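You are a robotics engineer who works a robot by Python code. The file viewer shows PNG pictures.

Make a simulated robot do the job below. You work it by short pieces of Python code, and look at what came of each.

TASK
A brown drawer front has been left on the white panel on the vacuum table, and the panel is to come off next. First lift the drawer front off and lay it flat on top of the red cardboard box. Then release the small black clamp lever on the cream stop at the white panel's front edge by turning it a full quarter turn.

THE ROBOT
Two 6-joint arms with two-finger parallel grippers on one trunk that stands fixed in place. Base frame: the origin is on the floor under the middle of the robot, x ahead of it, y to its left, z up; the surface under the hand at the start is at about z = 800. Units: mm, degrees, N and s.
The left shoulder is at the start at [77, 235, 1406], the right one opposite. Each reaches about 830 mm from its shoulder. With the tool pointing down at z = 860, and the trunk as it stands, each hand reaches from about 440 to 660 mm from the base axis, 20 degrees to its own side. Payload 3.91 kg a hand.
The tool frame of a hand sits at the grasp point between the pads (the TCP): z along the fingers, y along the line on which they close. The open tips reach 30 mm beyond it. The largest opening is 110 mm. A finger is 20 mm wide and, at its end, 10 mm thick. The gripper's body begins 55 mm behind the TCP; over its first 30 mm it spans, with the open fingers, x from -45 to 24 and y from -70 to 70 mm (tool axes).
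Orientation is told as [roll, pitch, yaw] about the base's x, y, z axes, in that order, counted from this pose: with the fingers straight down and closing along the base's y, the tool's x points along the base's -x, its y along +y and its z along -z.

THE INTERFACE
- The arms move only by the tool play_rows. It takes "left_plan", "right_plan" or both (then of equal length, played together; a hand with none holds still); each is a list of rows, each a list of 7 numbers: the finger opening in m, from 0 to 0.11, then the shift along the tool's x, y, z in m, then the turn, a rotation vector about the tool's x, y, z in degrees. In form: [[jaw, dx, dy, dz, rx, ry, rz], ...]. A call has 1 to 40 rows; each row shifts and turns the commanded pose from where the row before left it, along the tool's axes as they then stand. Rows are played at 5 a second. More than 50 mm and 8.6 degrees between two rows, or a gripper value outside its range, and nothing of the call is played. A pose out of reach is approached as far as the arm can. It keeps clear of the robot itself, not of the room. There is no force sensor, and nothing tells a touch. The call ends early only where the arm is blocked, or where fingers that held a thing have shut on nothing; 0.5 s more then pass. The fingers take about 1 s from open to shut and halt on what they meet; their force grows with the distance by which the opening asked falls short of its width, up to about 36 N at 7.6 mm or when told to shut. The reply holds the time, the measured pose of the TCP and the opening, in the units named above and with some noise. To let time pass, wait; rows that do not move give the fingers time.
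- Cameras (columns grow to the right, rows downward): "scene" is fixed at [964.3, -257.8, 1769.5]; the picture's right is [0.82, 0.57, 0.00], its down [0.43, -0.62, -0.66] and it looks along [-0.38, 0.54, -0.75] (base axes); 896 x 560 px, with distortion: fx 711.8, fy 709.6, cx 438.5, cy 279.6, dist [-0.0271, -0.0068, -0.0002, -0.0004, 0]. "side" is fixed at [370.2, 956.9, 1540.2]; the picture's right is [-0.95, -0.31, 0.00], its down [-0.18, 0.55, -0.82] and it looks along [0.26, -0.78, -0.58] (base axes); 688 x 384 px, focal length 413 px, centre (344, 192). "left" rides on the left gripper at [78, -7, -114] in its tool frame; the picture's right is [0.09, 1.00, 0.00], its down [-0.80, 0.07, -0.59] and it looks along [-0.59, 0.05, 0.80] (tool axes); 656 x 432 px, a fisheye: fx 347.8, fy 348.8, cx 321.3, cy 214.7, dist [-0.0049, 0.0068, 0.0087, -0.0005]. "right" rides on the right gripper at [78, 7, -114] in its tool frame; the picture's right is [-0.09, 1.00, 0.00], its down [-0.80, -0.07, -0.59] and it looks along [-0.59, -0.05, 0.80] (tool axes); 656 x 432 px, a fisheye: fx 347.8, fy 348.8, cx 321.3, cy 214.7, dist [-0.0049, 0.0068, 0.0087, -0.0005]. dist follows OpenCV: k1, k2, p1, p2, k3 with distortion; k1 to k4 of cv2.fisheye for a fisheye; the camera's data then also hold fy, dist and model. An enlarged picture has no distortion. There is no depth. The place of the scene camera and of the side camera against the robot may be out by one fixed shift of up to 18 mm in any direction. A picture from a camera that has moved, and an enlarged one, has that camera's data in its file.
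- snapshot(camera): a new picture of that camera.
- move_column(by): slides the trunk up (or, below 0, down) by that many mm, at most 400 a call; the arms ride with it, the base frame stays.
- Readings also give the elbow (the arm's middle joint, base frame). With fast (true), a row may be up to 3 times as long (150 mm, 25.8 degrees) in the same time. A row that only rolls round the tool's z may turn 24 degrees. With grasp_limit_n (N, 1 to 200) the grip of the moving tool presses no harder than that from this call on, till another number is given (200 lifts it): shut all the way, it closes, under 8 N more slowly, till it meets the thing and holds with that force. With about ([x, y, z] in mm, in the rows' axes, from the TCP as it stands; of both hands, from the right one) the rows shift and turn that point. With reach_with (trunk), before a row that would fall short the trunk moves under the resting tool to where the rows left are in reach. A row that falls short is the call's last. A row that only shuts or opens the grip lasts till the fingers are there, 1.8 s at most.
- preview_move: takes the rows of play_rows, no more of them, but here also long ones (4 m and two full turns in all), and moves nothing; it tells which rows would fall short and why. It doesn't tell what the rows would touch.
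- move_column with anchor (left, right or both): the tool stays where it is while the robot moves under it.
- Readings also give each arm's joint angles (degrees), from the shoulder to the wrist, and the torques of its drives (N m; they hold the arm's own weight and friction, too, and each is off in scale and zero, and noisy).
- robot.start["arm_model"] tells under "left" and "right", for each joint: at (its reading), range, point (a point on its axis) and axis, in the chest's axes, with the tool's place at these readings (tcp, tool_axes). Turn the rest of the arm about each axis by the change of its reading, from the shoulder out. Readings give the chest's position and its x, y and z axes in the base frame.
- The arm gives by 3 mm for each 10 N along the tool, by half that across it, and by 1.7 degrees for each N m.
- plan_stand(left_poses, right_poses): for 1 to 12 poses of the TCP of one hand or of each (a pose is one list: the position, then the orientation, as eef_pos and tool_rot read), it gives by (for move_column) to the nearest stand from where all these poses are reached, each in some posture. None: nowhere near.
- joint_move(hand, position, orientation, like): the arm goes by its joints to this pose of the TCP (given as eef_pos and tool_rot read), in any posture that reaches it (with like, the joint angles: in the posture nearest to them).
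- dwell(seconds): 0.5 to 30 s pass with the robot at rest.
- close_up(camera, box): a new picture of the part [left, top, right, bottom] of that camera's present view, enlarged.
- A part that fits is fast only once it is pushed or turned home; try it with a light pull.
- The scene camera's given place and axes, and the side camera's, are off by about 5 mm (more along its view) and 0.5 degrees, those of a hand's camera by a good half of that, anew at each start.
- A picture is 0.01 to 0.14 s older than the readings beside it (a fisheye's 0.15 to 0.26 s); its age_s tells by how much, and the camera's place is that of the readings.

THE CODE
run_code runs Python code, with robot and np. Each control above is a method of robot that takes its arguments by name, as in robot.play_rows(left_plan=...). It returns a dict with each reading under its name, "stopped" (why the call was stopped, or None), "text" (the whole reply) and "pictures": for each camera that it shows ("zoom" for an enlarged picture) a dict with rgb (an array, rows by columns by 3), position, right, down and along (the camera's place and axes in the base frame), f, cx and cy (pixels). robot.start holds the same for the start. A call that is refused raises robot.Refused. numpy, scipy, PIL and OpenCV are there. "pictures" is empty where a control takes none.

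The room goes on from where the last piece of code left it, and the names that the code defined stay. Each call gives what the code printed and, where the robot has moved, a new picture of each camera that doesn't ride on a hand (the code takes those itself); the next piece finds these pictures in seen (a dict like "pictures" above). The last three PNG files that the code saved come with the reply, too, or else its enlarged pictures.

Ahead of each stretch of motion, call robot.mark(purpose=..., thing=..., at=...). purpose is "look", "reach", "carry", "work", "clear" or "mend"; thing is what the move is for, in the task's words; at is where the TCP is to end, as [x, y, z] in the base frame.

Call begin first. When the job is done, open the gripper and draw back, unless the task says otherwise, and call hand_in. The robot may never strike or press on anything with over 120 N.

Request:
begin()

```text
The code runs in /workdir/runs/start0.
t: 0.0
left_eef_pos: [359.5, 481.3, 1195.2]
left_tool_rot: [-0.2, 0.0, -0.1]
left_width: 109.9
left_joint angles: [-9.8, 96.9, 0.0, 117.6, 91.8, -78.2, 25.5]
left_joint torques: [5.9, 13.3, -0.53, 0.05, -0.02, 0.01, -0.14]
left_elbow: [89.7, 581.2, 1445.4]
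right_eef_pos: [641.6, -235.3, 1117.1]
right_tool_rot: [-0.1, 0.0, 0.0]
right_width: 109.9
right_joint angles: [48.9, 11.5, 0.0, 68.3, 13.9, -115.8, 8.3]
right_joint torques: [16.61, 3.65, -0.58, 5.73, 0.04, -0.25, 0.05]
right_elbow: [369.4, -269.4, 1198.9]
trunk travel left (down, up): [-901.0, 39.0]
chest position: [6.2, 3.6, 1405.8]
chest axes: [[1.0, 0.0, -0.0038], [0.0, 1.0, -0.0016], [0.0038, 0.0016, 1.0]]
at 0 s; pictures: scene, side
```

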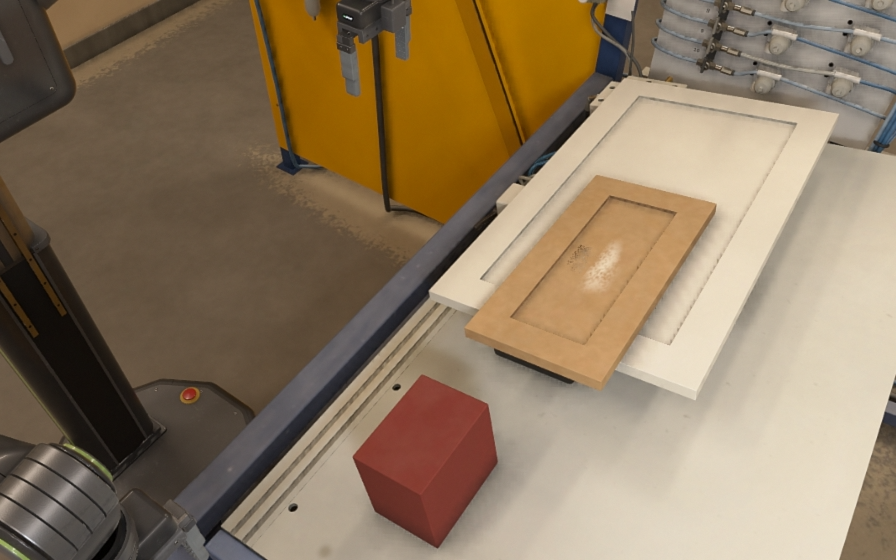

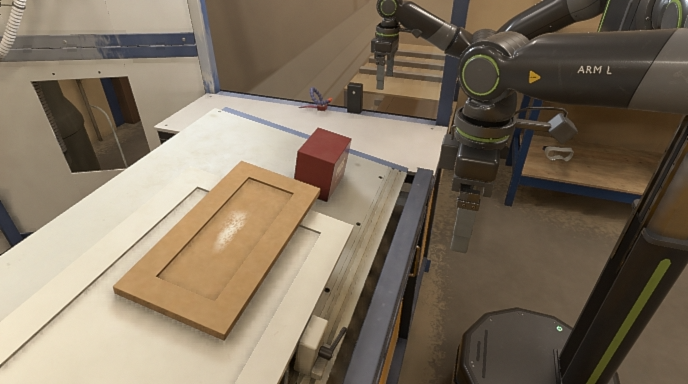

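```python
from PIL import Image
print(robot.start.keys())
print(robot.start['arm_model'])
for k,v in robot.start['pictures'].items():
    print(k,{a:b for a,b in v.items() if a!='rgb'})
L0=robot.snapshot(camera='left')['pictures']['left']
R0=robot.snapshot(camera='right')['pictures']['right']
print({a:b for a,b in L0.items() if a!='rgb'})
Image.fromarray(L0['rgb']).resize((1312,864),Image.LANCZOS).save('L0.png')
Image.fromarray(R0['rgb']).resize((1312,864),Image.LANCZOS).save('R0.png')
z=robot.close_up(camera='side',box=[270,290,380,384])
print(z['text'])
Z0=z['pictures']['zoom']
Image.fromarray(Z0['rgb']).save('Z0.png')
print({a:b for a,b in Z0.items() if a!='rgb'})
```

```text
dict_keys(['stopped', 'text', 't', 'left_eef_pos', 'left_tool_rot', 'left_width', 'left_joint angles', 'left_joint torques', 'left_elbow', 'right_eef_pos', 'right_tool_rot', 'right_width', 'right_joint angles', 'right_joint torques', 'right_elbow', 'trunk travel left (down, up)', 'chest position', 'chest axes', 'pictures', 'arm_model'])
{'left': {'at': [-9.83, 96.94, 0.0, 117.58, 91.78, -78.17, 25.48], 'range': [[-66.0, 170.0], [-23.0, 147.0], [0.0, 0.0], [2.0, 144.0], [-164.0, 164.0], [-115.0, 115.0], [-172.0, 172.0]], 'point': [[74.6, 162.8, 0.7], [71.6, 232.7, 1.1], [69.3, 336.9, 14.1], [83.5, 580.8, 41.3], [174.3, 559.6, 23.4], [348.7, 476.5, -16.2], [349.0, 476.6, -71.2]], 'axis': [[0.001, -0.9685, -0.2489], [0.9859, 0.0425, -0.1616], [0.0, 0.0, 0.0], [-0.1656, 0.1187, -0.979], [-0.8843, 0.4217, 0.2007], [-0.4313, -0.9022, -0.0047], [-0.006, -0.0023, 1.0]], 'slides': [False, False, False, False, False, False, False], 'tcp': [349.8, 476.9, -206.2], 'tool_axes': [[-1.0, 0.0013, -0.006], [0.0013, 1.0, 0.0023], [0.006, 0.0023, -1.0]]}, 'right': {'at': [48.87, 11.49, 0.0, 68.3, 13.87, -115.8, 8.32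], 'range': [[-66.0, 170.0], [-23.0, 147.0], [0.0, 0.0], [2.0, 144.0], [-164.0, 164.0], [-115.0, 115.0], [-172.0, 172.0]], 'point': [[74.6, -167.2, 0.2], [87.6, -235.8, 5.9], [166.9, -247.7, -61.9], [364.9, -271.8, -205.5], [456.5, -263.3, -182.0], [631.5, -237.6, -94.8], [631.9, -237.5, -149.8]], 'axis': [[-0.0009, -0.9693, 0.2459], [-0.6549, -0.1852, -0.7327], [0.0, 0.0, 0.0], [0.0364, -0.9761, 0.2142], [0.8876, 0.1301, 0.4419], [0.1454, -0.9894, -0.0008], [0.0072, 0.0019, -1.0]], 'slides': [False, False, False, False, False, False, False], 'tcp': [632.8, -237.3, -284.8], 'tool_axes': [[-1.0, -0.0007, -0.0072], [-0.0007, 1.0, 0.0019], [0.0072, 0.0019, -1.0]]}}
scene {'position': array([ 964.3, -257.8, 1769.5]), 'right': array([0.8235, 0.5674, 0.    ]), 'down': array([ 0.4255, -0.6175, -0.6616]), 'along': array([-0.3754,  0.5448, -0.7499]), 'f': 711.8, 'cx': 438.5, 'cy': 279.6, 'fy': 709.6, 'dist': array([-0.0271, -0.0068, -0.0002, -0.0004,  0.    ]), 'model': 'radial', 'age_s': 0.04}
right {'position': array([ 564.1, -225. , 1231.3]), 'right': array([ 8.800e-02,  9.961e-01, -4.000e-04]), 'down': array([ 0.8007, -0.0704,  0.5949]), 'along': array([ 0.5925, -0.0527, -0.8038]), 'f': 347.8, 'cx': 321.3, 'cy': 214.7, 'fy': 348.8, 'dist': array([-0.0049,  0.0068,  0.0087, -0.0005]), 'model': 'fisheye', 'age_s': 0.233}
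left {'position': array([ 280.5,  473.4, 1310. ]), 'right': array([-8.730e-02,  9.962e-01,  3.000e-04]), 'down': array([0.8021, 0.0701, 0.5931]), 'along': array([ 0.5908,  0.0519, -0.8051]), 'f': 347.8, 'cx': 321.3, 'cy': 214.7, 'fy': 348.8, 'dist': array([-0.0049,  0.0068,  0.0087, -0.0005]), 'model': 'fisheye', 'age_s': 0.185}
side {'position': array([ 370.2,  956.9, 1540.2]), 'right': array([-0.9497, -0.313 ,  0.    ]), 'down': array([-0.1803,  0.5471, -0.8174]), 'along': array([ 0.2559, -0.7763, -0.576 ]), 'f': 413.1, 'cx': 344.0, 'cy': 192.0, 'age_s': 0.021}
{'position': array([ 280.5,  473.4, 1310. ]), 'right': array([-8.730e-02,  9.962e-01,  3.000e-04]), 'down': array([0.8021, 0.0701, 0.5931]), 'along': array([ 0.5908,  0.0519, -0.8051]), 'f': 347.8, 'cx': 321.3, 'cy': 214.7, 'fy': 348.8, 'dist': array([-0.0049,  0.0068,  0.0087, -0.0005]), 'model': 'fisheye', 'age_s': 0.185}
4.09 times; it has an f, cx and cy of its own
{'position': array([ 370.2,  956.9, 1540.2]), 'right': array([-0.9497, -0.313 ,  0.    ]), 'down': array([-0.1803,  0.5471, -0.8174]), 'along': array([ 0.2559, -0.7763, -0.576 ]), 'f': 1687.7, 'cx': 421.6, 'cy': -400.3, 'age_s': 0.021}
at 0 s; pictures: L0.png, R0.png, Z0.png
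```

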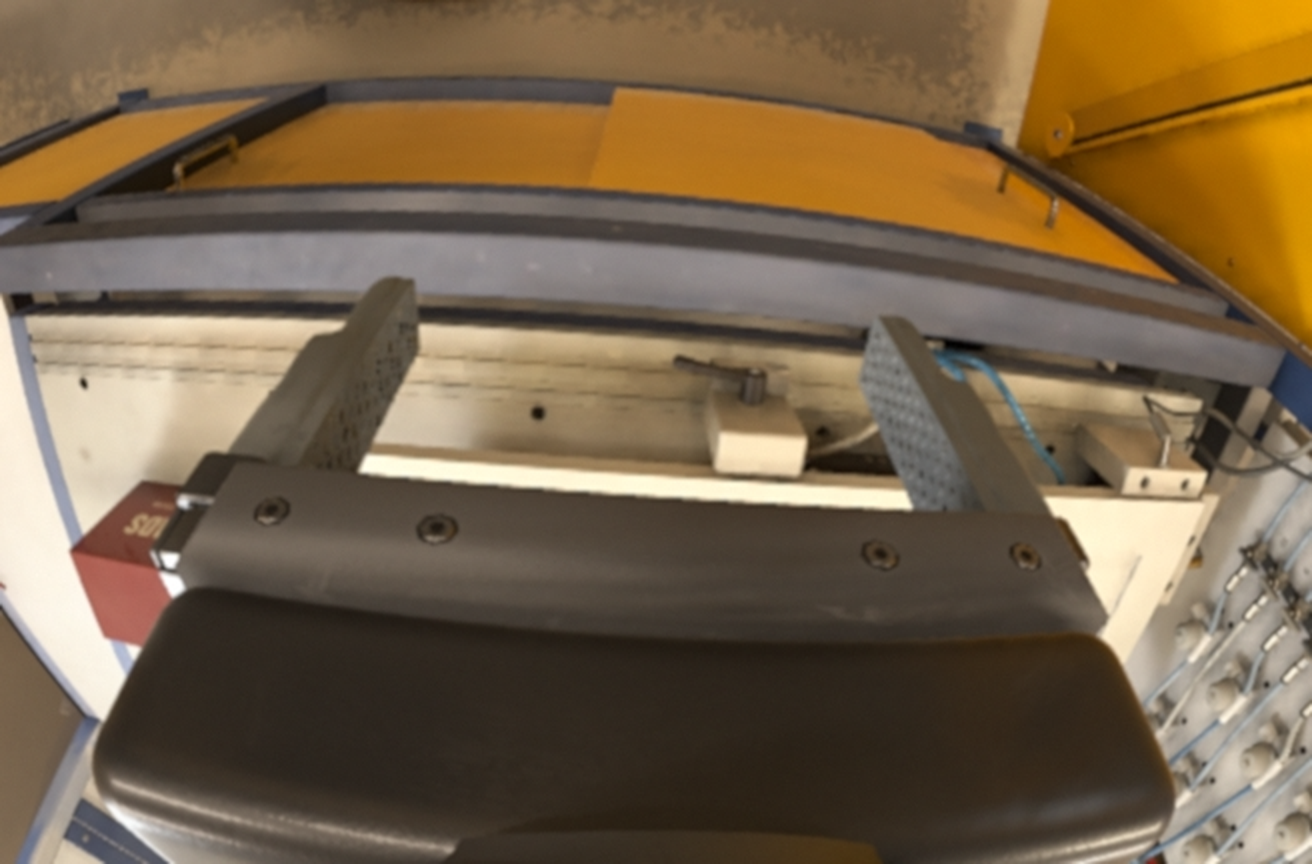

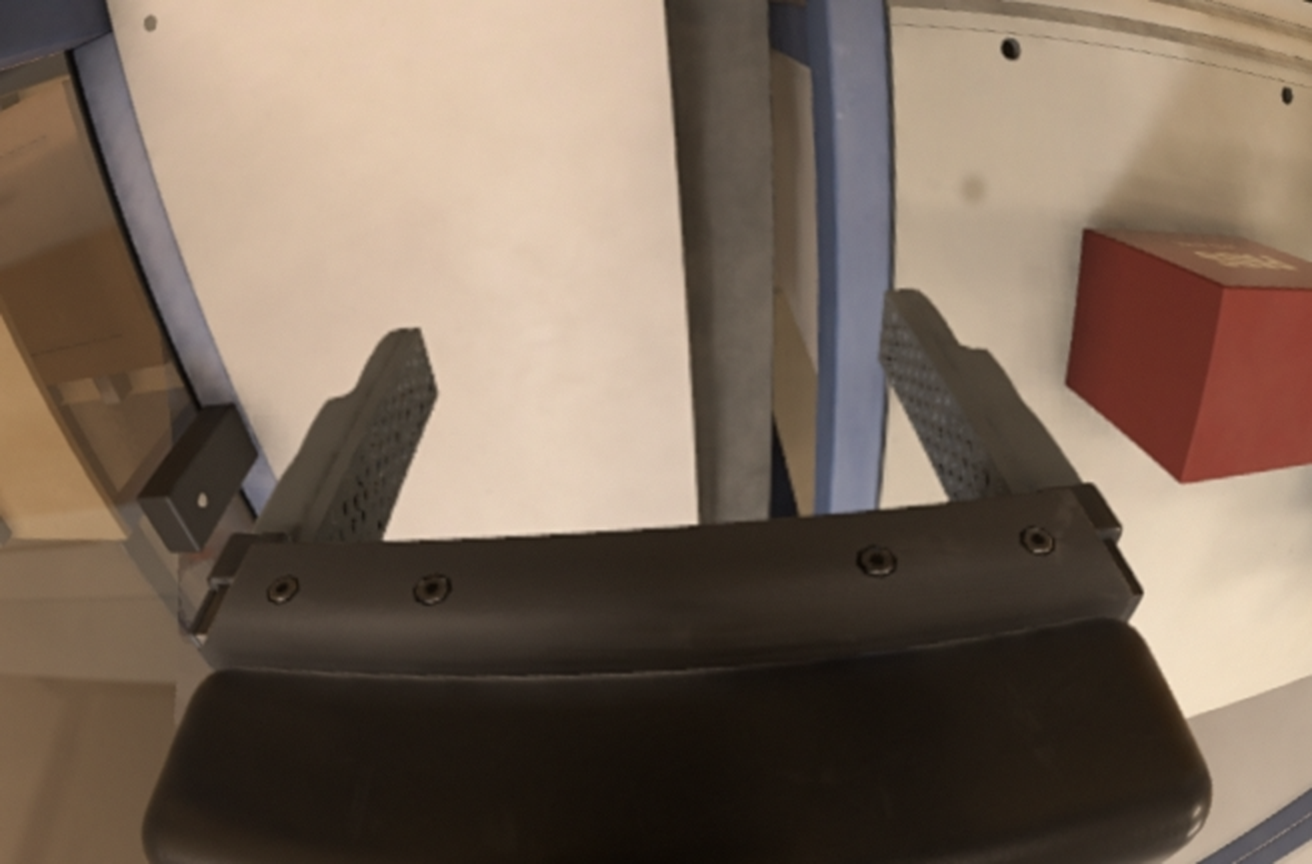

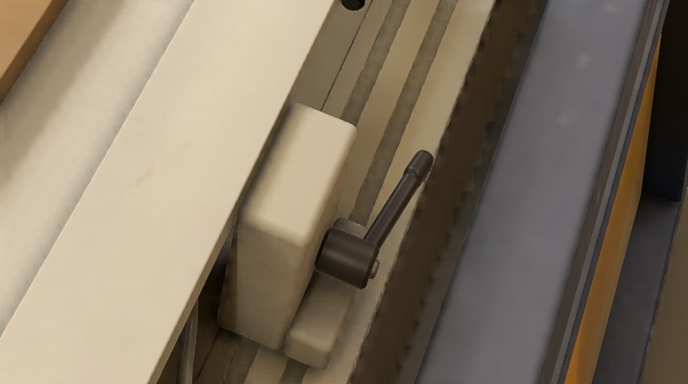

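```python
import cv2
def cu(cam,box,name):
    z=robot.close_up(camera=cam,box=box)['pictures']['zoom']
    Image.fromarray(z['rgb']).save(name+'.png')
    print(name,z['rgb'].shape,{a:b for a,b in z.items() if a!='rgb'})
    return z
def ray(p,u,v):
    K=np.array([[p['f'],0,p['cx']],[0,p.get('fy',p['f']),p['cy']],[0,0,1.]])
    pt=np.array([[[u,v]]],float)
    if p.get('model')=='fisheye':
        x,y=cv2.fisheye.undistortPoints(pt,K,np.array(p['dist'],float))[0,0]
    elif p.get('model')=='radial':
        x,y=cv2.undistortPoints(pt,K,np.array(p['dist'],float))[0,0]
    else:
        x=(u-p['cx'])/p['f'];y=(v-p['cy'])/p.get('fy',p['f'])
    d=p['along']+x*p['right']+y*p['down']
    return np.array(p['position'],float),d/np.linalg.norm(d)
def proj(p,P):
    P=np.atleast_2d(np.array(P,float))-p['position']
    c=np.stack([P@p['right'],P@p['down'],P@p['along']],1)
    K=np.array([[p['f'],0,p['cx']],[0,p.get('fy',p['f']),p['cy']],[0,0,1.]])
    if p.get('model')=='fisheye':
        return cv2.fisheye.projectPoints(c[None],np.zeros(3),np.zeros(3),K,np.array(p['dist'],float))[0][0]
    d=np.array(p['dist'],float) if p.get('model')=='radial' else np.zeros(5)
    return cv2.projectPoints(c,np.zeros(3),np.zeros(3),K,d)[0][:,0]
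def tri(*rs):
    A=np.zeros((3,3));b=np.zeros(3)
    for o,d in rs:
        M=np.eye(3)-np.outer(d,d);A+=M;b+=M@o
    P=np.linalg.solve(A,b)
    return P.round(1),[round(float(np.linalg.norm(np.cross(P-o,d))),1) for o,d in rs]
def onz(r,z):
    o,d=r;return (o+d*(z-o[2])/d[2]).round(1)
A1=cu('scene',[440,160,740,400],'A1')
A2=cu('side',[100,150,340,350],'A2')
A3=cu('left',[320,160,430,250],'A3')
```

```text
A1 (563, 896, 3) {'position': array([ 964.3, -257.8, 1769.5]), 'right': array([0.8235, 0.5674, 0.    ]), 'down': array([ 0.4255, -0.6175, -0.6616]), 'along': array([-0.3754,  0.5448, -0.7499]), 'f': 1654.9, 'cx': 93.3, 'cy': 280.5, 'age_s': 0.04}
A2 (384, 688, 3) {'position': array([ 370.2,  956.9, 1540.2]), 'right': array([-0.9497, -0.313 ,  0.    ]), 'down': array([-0.1803,  0.5471, -0.8174]), 'along': array([ 0.2559, -0.7763, -0.576 ]), 'f': 793.2, 'cx': 582.1, 'cy': 80.6, 'age_s': 0.021}
A3 (656, 656, 3) {'position': array([ 280.5,  473.4, 1310. ]), 'right': array([-8.730e-02,  9.962e-01,  3.000e-04]), 'down': array([0.8021, 0.0701, 0.5931]), 'along': array([ 0.5908,  0.0519, -0.8051]), 'f': 1989.6, 'cx': 6.9, 'cy': 386.1, 'age_s': 0.185}
at 0 s; pictures: A1.png, A2.png, A3.png
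```

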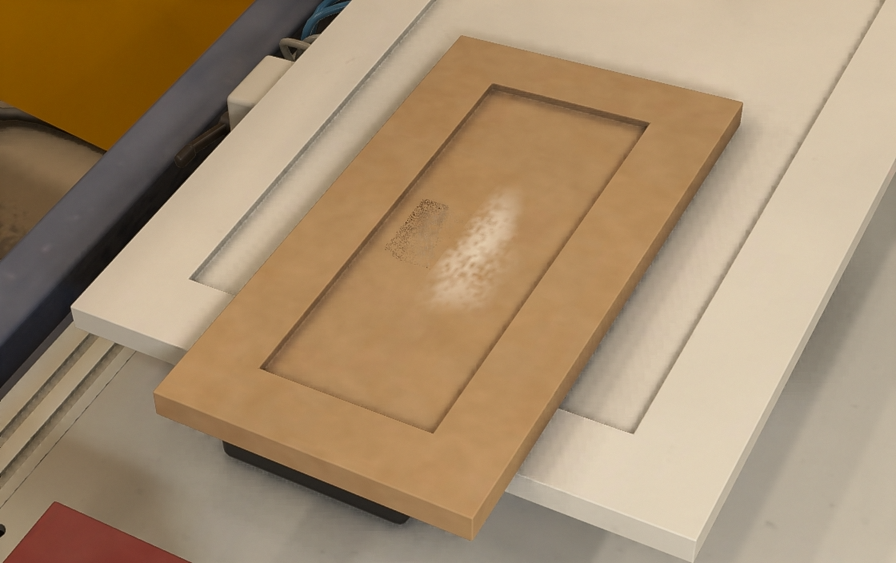

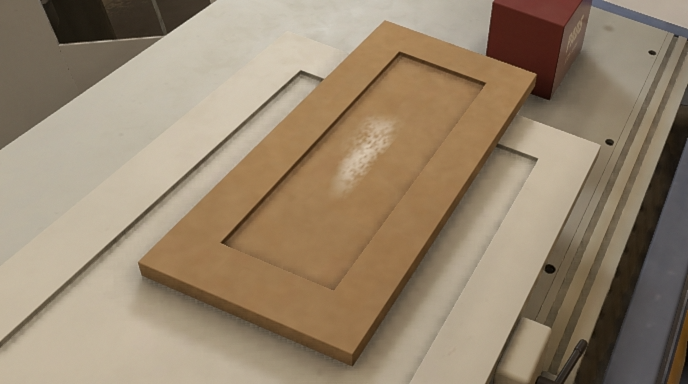

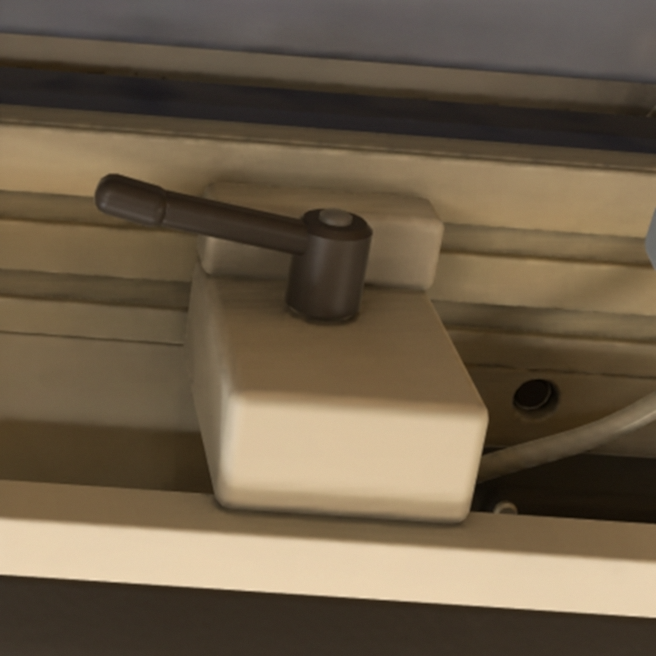

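```python
pairs={'near-right(-x,-y)':((154,393),(536,74)),'far-right':((473,517),(385,20)),'far-left':((742,102),(138,263)),'near-left':((461,35.5),(352,352)),
'in nr':((261,368),(487,84)),'in fr':((435,434),(400,52)),'in fl':((649,122),(221,242)),'in nl':((492,83),(333,290)),
'panel nr':((71,307),(600,145)),'panel in nr':((190,279),(538,158)),'panel in fr':((634,434),(301,70))}
for k,(a,b) in pairs.items(): print(k,tri(ray(A1,*a),ray(A2,*b)))
print('lever hub',tri(ray(Z0,374,269),ray(A3,336,217)))
print('lever tip',tri(ray(Z0,425,157),ray(A3,106,193)),tri(ray(Z0,425,157),ray(A3,106,193),ray(A1,180,160)))
B1=cu('scene',[330,360,530,560],'B1')
B2=cu('side',[280,115,380,215],'B2')
B3=cu('scene',[470,160,570,240],'B3')
```

```text
near-right(-x,-y) (array([ 661.9,  243.9, 1008.3]), [0.5, 0.5])
far-right (array([ 856.7,  244.8, 1046.2]), [0.0, 0.0])
far-left (array([ 859.2,  643.7, 1037.3]), [1.8, 1.8])
near-left (array([ 664.5,  642.2, 1000.8]), [1.8, 1.8])
in nr (array([ 704.9,  289.6, 1015. ]), [0.4, 0.4])
in fr (array([ 813.9,  288.8, 1035.9]), [0.4, 0.4])
in fl (array([ 815.3,  598.2, 1031. ]), [1.6, 1.6])
in nl (array([ 707.8,  598.8, 1009.7]), [1.8, 1.8])
panel nr (array([565.2, 298.1, 968.1]), [1.0, 1.0])
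panel in nr (array([619. , 352.8, 978.9]), [0.4, 0.4])
panel in fr (array([ 903.8,  353.2, 1033.1]), [0.2, 0.2])
lever hub (array([517.9, 571.8, 910.5]), [0.0, 0.0])
lever tip (array([513.6, 516.6, 915.3]), [0.3, 0.3]) (array([516.5, 511.9, 905. ]), [2.3, 6.3, 5.0])
B1 (563, 896, 3) {'position': array([ 964.3, -257.8, 1769.5]), 'right': array([0.8235, 0.5674, 0.    ]), 'down': array([ 0.4255, -0.6175, -0.6616]), 'along': array([-0.3754,  0.5448, -0.7499]), 'f': 1983.8, 'cx': 471.6, 'cy': -224.9, 'age_s': 0.04}
B2 (384, 688, 3) {'position': array([ 370.2,  956.9, 1540.2]), 'right': array([-0.9497, -0.313 ,  0.    ]), 'down': array([-0.1803,  0.5471, -0.8174]), 'along': array([ 0.2559, -0.7763, -0.576 ]), 'f': 1586.4, 'cx': 397.8, 'cy': 295.7, 'age_s': 0.021}
B3 (563, 896, 3) {'position': array([ 964.3, -257.8, 1769.5]), 'right': array([0.8235, 0.5674, 0.    ]), 'down': array([ 0.4255, -0.6175, -0.6616]), 'along': array([-0.3754,  0.5448, -0.7499]), 'f': 4985.4, 'cx': -123.9, 'cy': 841.4, 'age_s': 0.04}
at 0 s; pictures: B1.png, B2.png, B3.png
```

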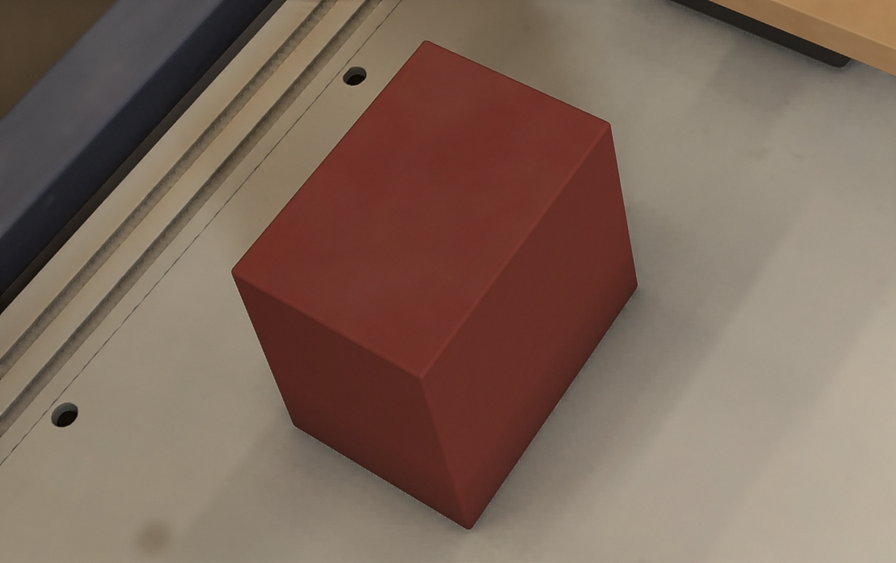

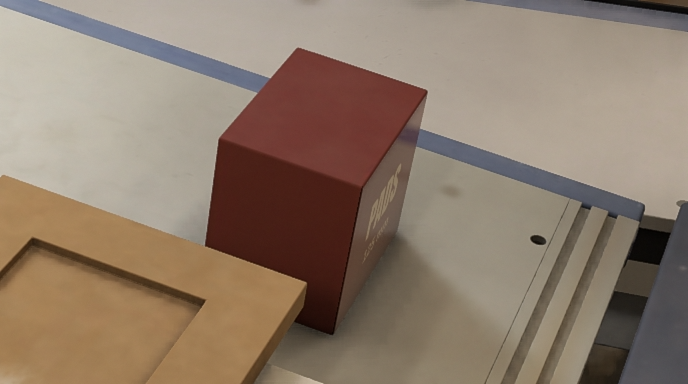

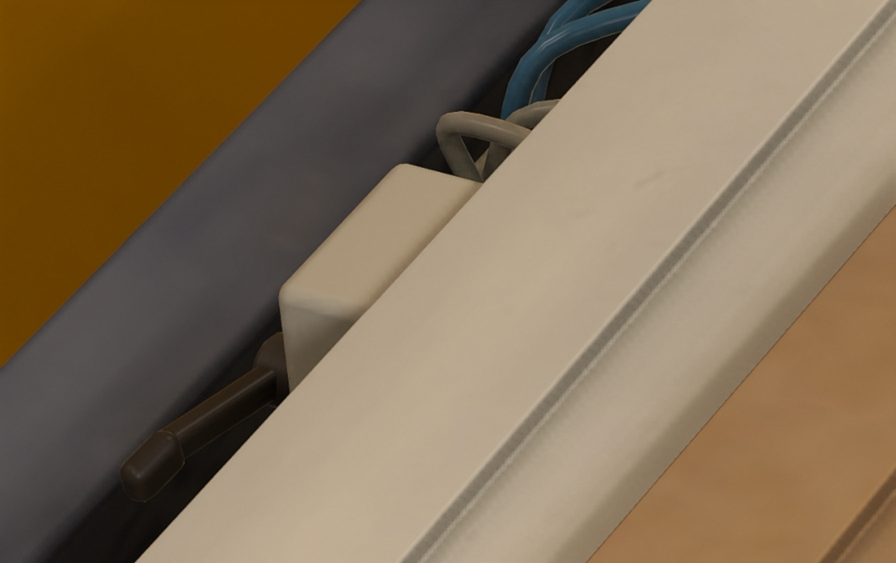

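```python
bp={'t -x+y':((425,40),(361,187)),'t +x+y':((611,123),(219,139)),'t +x-y':((422,378),(297,47)),'t -x-y':((232,271),(428,91)),'hole1':((65,414),(538,240))}
for k,(a,b) in bp.items(): print(k,tri(ray(B1,*a),ray(B2,*b)))
print('t -x-y',tri(ray(B1,232,271),ray(R0,1224/2,288/2)),tri(ray(B2,428,91),ray(R0,1224/2,288/2)))
print('t +x-y',tri(ray(B1,422,378),ray(R0,1183/2,483/2)),tri(ray(B2,297,47),ray(R0,1183/2,483/2)))
print('b -x-y',tri(ray(B1,293,425),ray(R0,1085/2,229/2)))
print('b +x-y',tri(ray(B1,470,530),ray(R0,1066/2,383/2)))
print('hole1',tri(ray(B1,65,414),ray(R0,1010/2,48/2)),tri(ray(B2,538,240),ray(R0,1010/2,48/2)))
print('hole2',tri(ray(B1,355,75),ray(A2,609,142)),tri(ray(B1,355,75),ray(R0,1287/2,95/2)))
print('hole3',tri(ray(L0,538/2,412/2),ray(A2,550,269)))
S=robot.snapshot(camera='scene')['pictures']['scene']
D=robot.snapshot(camera='side')['pictures']['side']
Image.fromarray(S['rgb']).resize((1792,1120),Image.LANCZOS).save('S.png')
Image.fromarray(D['rgb']).resize((1376,768),Image.LANCZOS).save('D.png')
C1=cu('side',[200,0,480,200],'C1')
```

```text
t -x+y (array([ 661.6,  145.4, 1017.2]), [0.6, 0.6])
t +x+y (array([ 758.4,  146.2, 1035.2]), [0.1, 0.1])
t +x-y (array([ 758.5,    7.1, 1035.2]), [0.2, 0.2])
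t -x-y (array([ 661. ,    7.1, 1016.2]), [0.0, 0.0])
hole1 (array([586.6, -44.3, 874.8]), [0.5, 0.5])
t -x-y (array([ 664.7,    4.1, 1026.5]), [0.7, 0.7]) (array([ 663.4,   10.4, 1019.7]), [3.9, 3.9])
t +x-y (array([ 758.2,    7.5, 1040.1]), [2.5, 2.5]) (array([ 757.8,   11.7, 1038.5]), [1.3, 1.3])
b -x-y (array([686.9,   4. , 910.9]), [3.3, 3.3])
b +x-y (array([781.1,   7.7, 921.2]), [3.7, 3.7])
hole1 (array([593.9, -47.5, 897.3]), [2.6, 2.6]) (array([589.8, -36.5, 880. ]), [4.4, 4.4])
hole2 (array([587.3, 182.2, 875.7]), [1.1, 1.1]) (array([593.3, 173.8, 891.3]), [0.5, 0.5])
hole3 (array([582.3, 421. , 887.8]), [1.1, 1.1])
C1 (384, 688, 3) {'position': array([ 370.2,  956.9, 1540.2]), 'right': array([-0.9497, -0.313 ,  0.    ]), 'down': array([-0.1803,  0.5471, -0.8174]), 'along': array([ 0.2559, -0.7763, -0.576 ]), 'f': 793.2, 'cx': 351.7, 'cy': 368.6, 'age_s': 0.021}
at 0 s; pictures: S.png, D.png, C1.png
```

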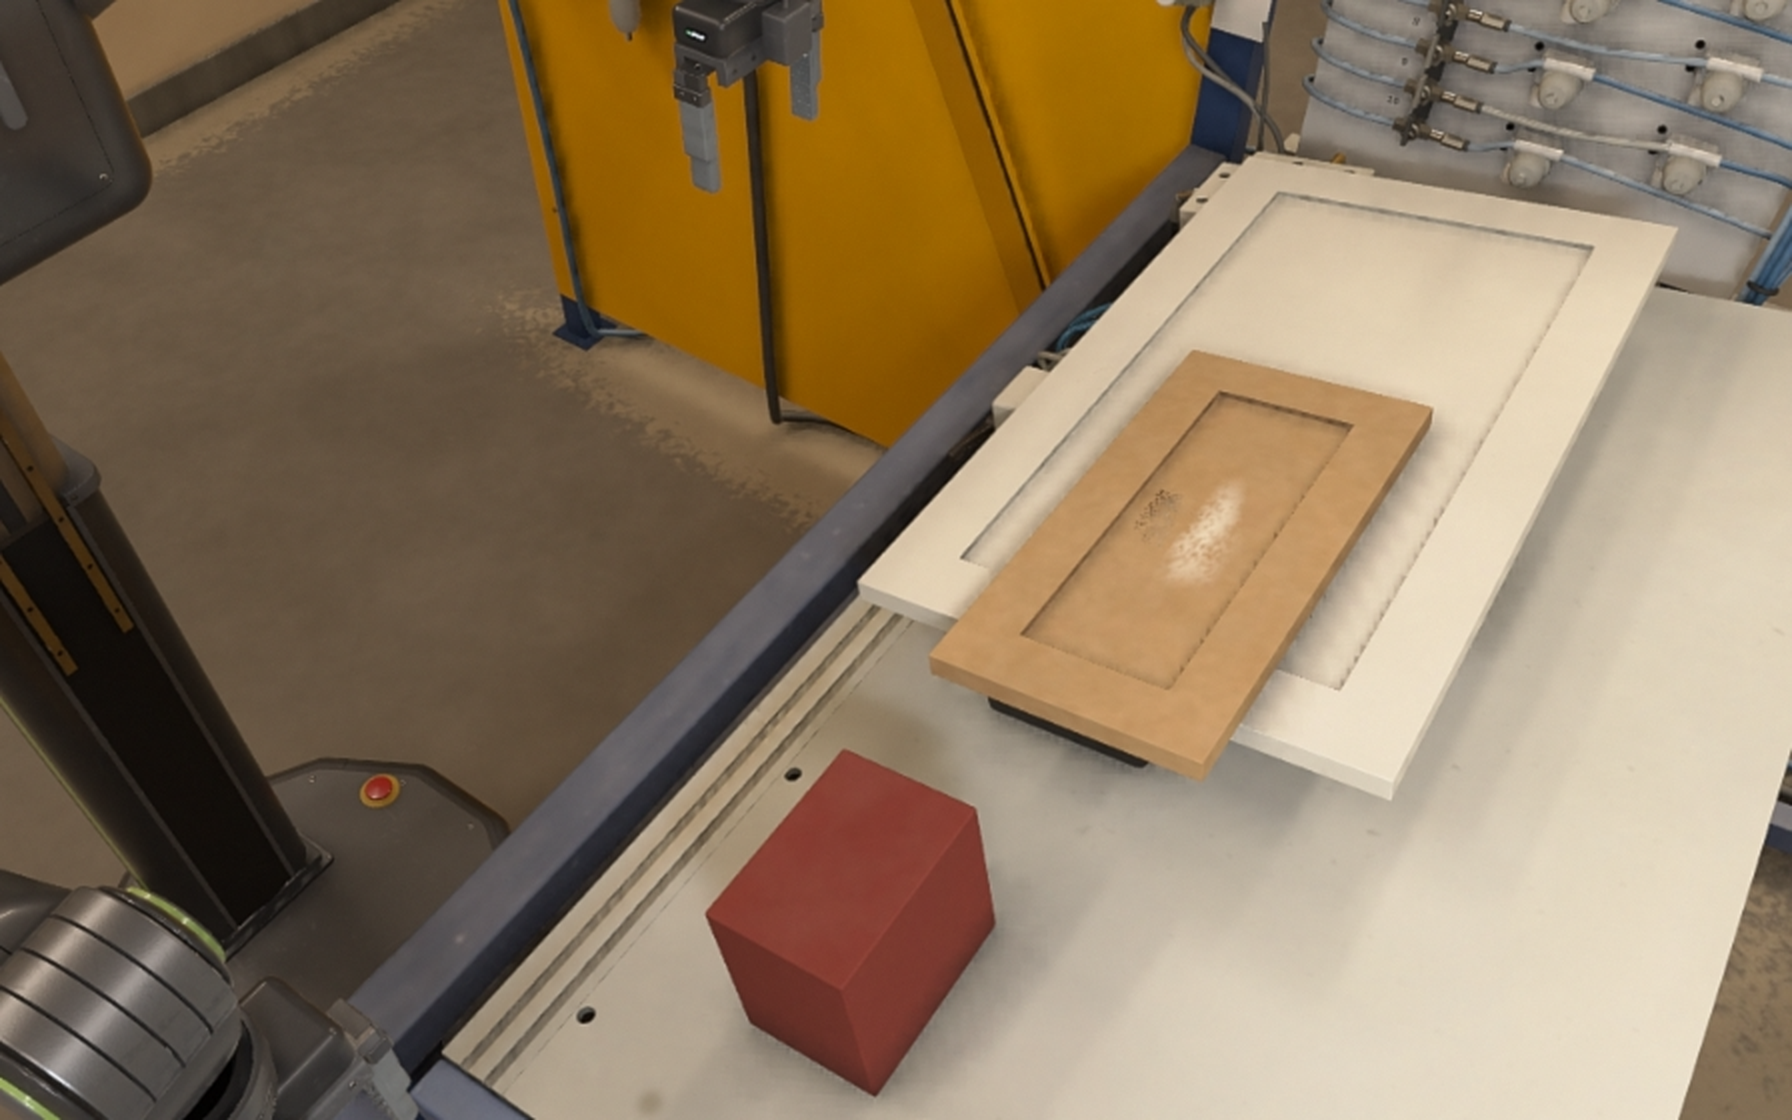

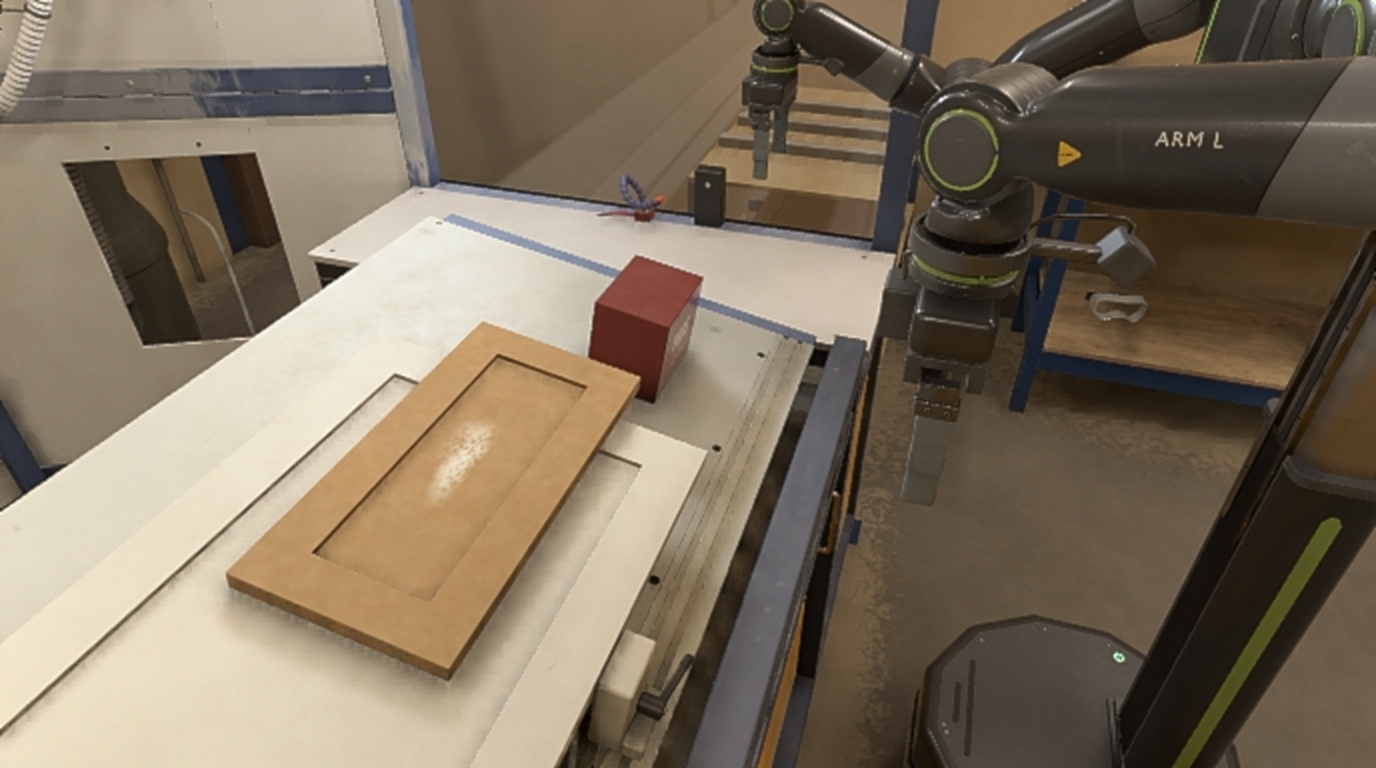

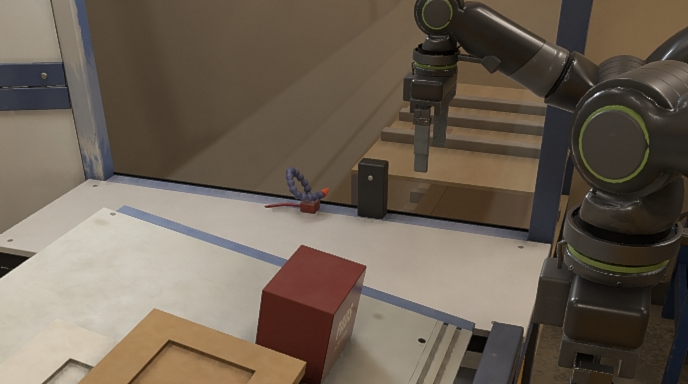

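```python
G1=cu('side',[420,90,590,260],'G1')
G2=cu('scene',[300,0,440,105],'G2')
G3=cu('side',[350,0,440,95],'G3')
for n,g in (('G1',G1),('G3',G3)):
    Image.fromarray(g['rgb']).resize((1376,768),Image.LANCZOS).save(n+'.png')
```

```text
G1 (384, 688, 3) {'position': array([ 370.2,  956.9, 1540.2]), 'right': array([-0.9497, -0.313 ,  0.    ]), 'down': array([-0.1803,  0.5471, -0.8174]), 'along': array([ 0.2559, -0.7763, -0.576 ]), 'f': 933.2, 'cx': -19.7, 'cy': 230.4, 'age_s': 0.021}
G2 (563, 896, 3) {'position': array([ 964.3, -257.8, 1769.5]), 'right': array([0.8235, 0.5674, 0.    ]), 'down': array([ 0.4255, -0.6175, -0.6616]), 'along': array([-0.3754,  0.5448, -0.7499]), 'f': 3763.6, 'cx': 811.9, 'cy': 1490.5, 'age_s': 0.04}
G3 (384, 688, 3) {'position': array([ 370.2,  956.9, 1540.2]), 'right': array([-0.9497, -0.313 ,  0.    ]), 'down': array([-0.1803,  0.5471, -0.8174]), 'along': array([ 0.2559, -0.7763, -0.576 ]), 'f': 1669.9, 'cx': 137.9, 'cy': 776.1, 'age_s': 0.021}
at 0 s; pictures: G2.png, G1.png, G3.png
```

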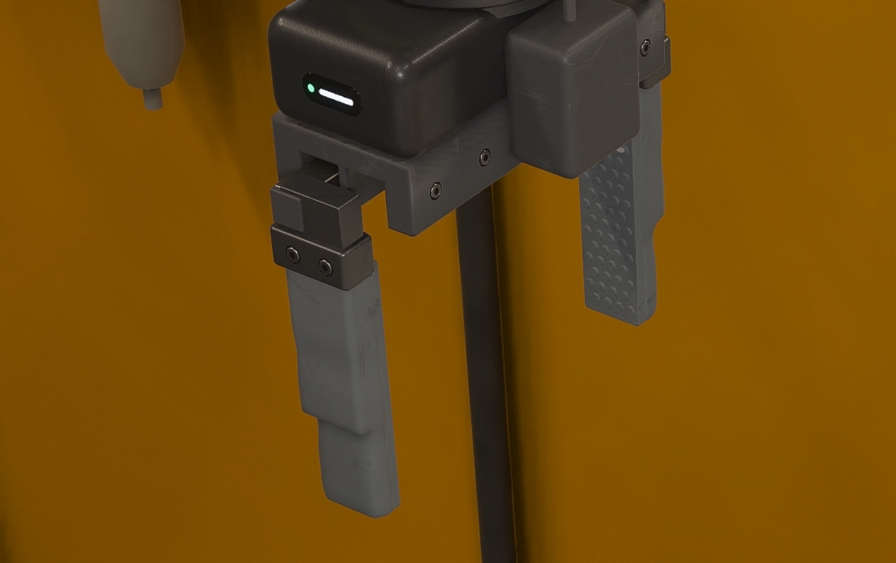

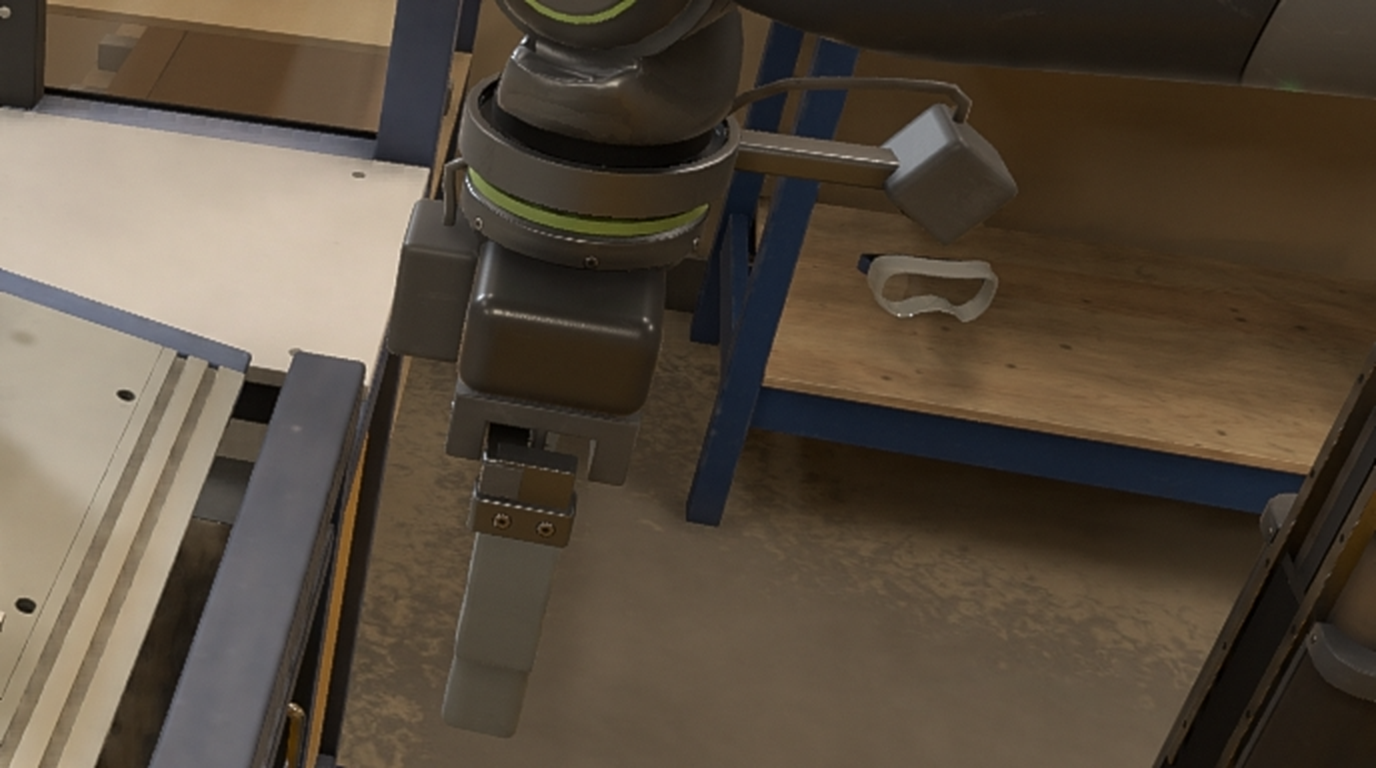

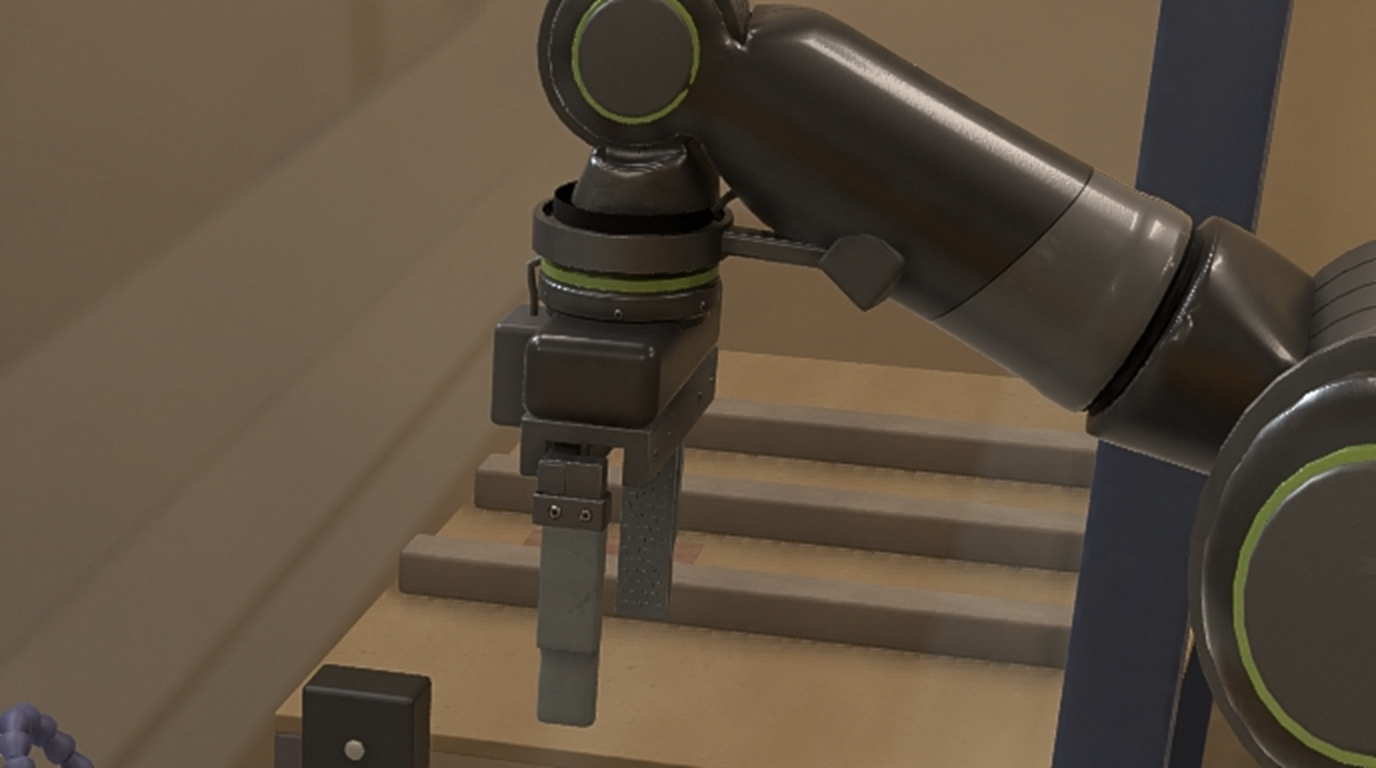

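```python
H1=cu('right',[420,90,656,260],'H1')
H2=cu('right',[170,120,480,230],'H2')
H3=cu('left',[160,110,480,230],'H3')
```

```text
H1 (656, 656, 3) {'position': array([ 564.1, -225. , 1231.3]), 'right': array([ 8.800e-02,  9.961e-01, -4.000e-04]), 'down': array([ 0.8007, -0.0704,  0.5949]), 'along': array([ 0.5925, -0.0527, -0.8038]), 'f': 539.0, 'cx': -158.1, 'cy': 427.2, 'age_s': 0.233}
H2 (656, 656, 3) {'position': array([ 564.1, -225. , 1231.3]), 'right': array([ 8.800e-02,  9.961e-01, -4.000e-04]), 'down': array([ 0.8007, -0.0704,  0.5949]), 'along': array([ 0.5925, -0.0527, -0.8038]), 'f': 667.4, 'cx': 318.9, 'cy': 412.4, 'age_s': 0.233}
H3 (656, 656, 3) {'position': array([ 280.5,  473.4, 1310. ]), 'right': array([-8.730e-02,  9.962e-01,  3.000e-04]), 'down': array([0.8021, 0.0701, 0.5931]), 'along': array([ 0.5908,  0.0519, -0.8051]), 'f': 639.5, 'cx': 331.0, 'cy': 419.8, 'age_s': 0.185}
at 0 s; pictures: H1.png, H2.png, H3.png
```

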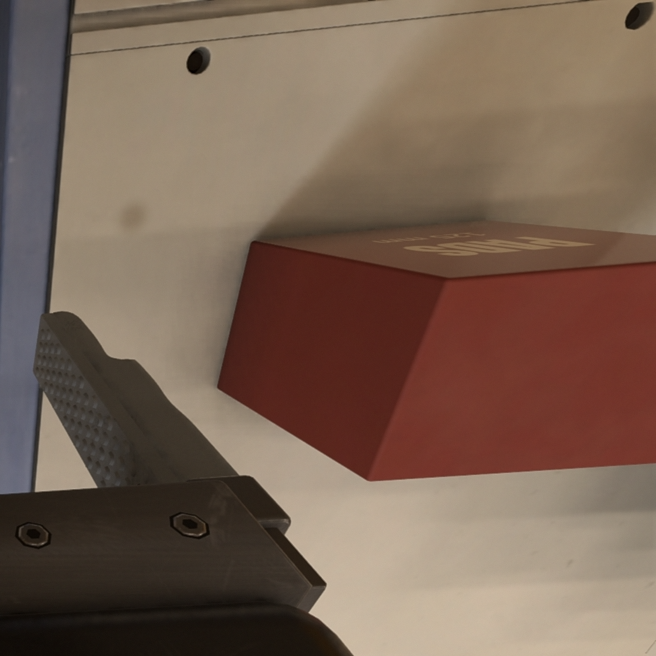

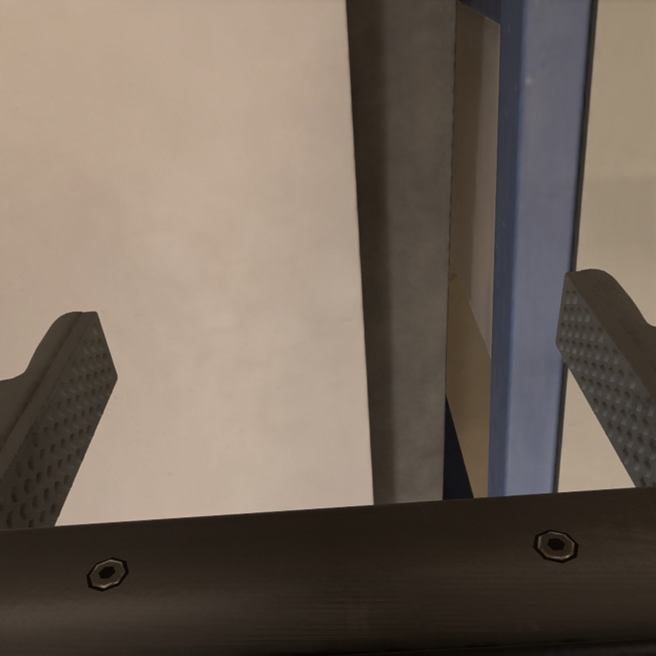

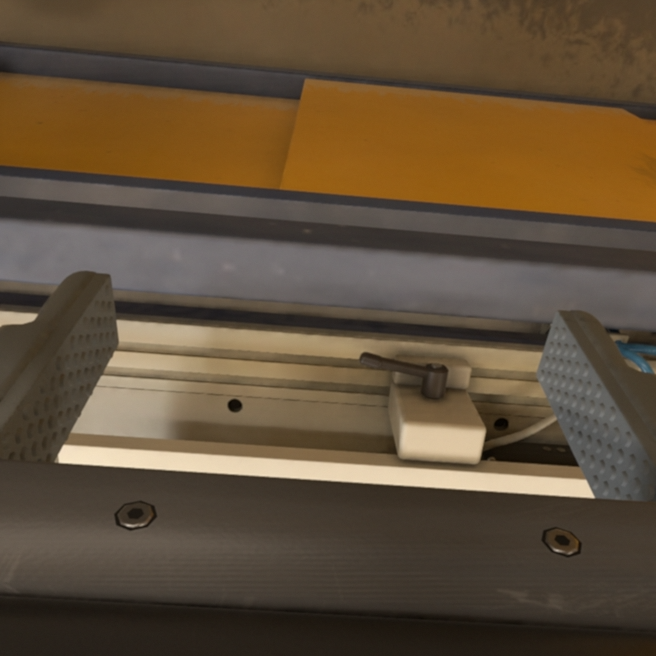

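```python
H4=cu('left',[20,170,130,330],'H4')
H5=cu('left',[240,140,430,260],'H5')
H6=cu('side',[285,312,365,378],'H6')
Image.fromarray(H6['rgb']).resize((1376,768),Image.LANCZOS).save('H6.png')
```

```text
H4 (656, 656, 3) {'position': array([ 280.5,  473.4, 1310. ]), 'right': array([-8.730e-02,  9.962e-01,  3.000e-04]), 'down': array([0.8021, 0.0701, 0.5931]), 'along': array([ 0.5908,  0.0519, -0.8051]), 'f': 1018.2, 'cx': 1268.7, 'cy': 177.2, 'age_s': 0.185}
H5 (656, 656, 3) {'position': array([ 280.5,  473.4, 1310. ]), 'right': array([-8.730e-02,  9.962e-01,  3.000e-04]), 'down': array([0.8021, 0.0701, 0.5931]), 'along': array([ 0.5908,  0.0519, -0.8051]), 'f': 1149.8, 'cx': 278.3, 'cy': 379.7, 'age_s': 0.185}
H6 (384, 688, 3) {'position': array([ 370.2,  956.9, 1540.2]), 'right': array([-0.9497, -0.313 ,  0.    ]), 'down': array([-0.1803,  0.5471, -0.8174]), 'along': array([ 0.2559, -0.7763, -0.576 ]), 'f': 2403.7, 'cx': 454.5, 'cy': -698.2, 'age_s': 0.021}
at 0 s; pictures: H4.png, H5.png, H6.png
```

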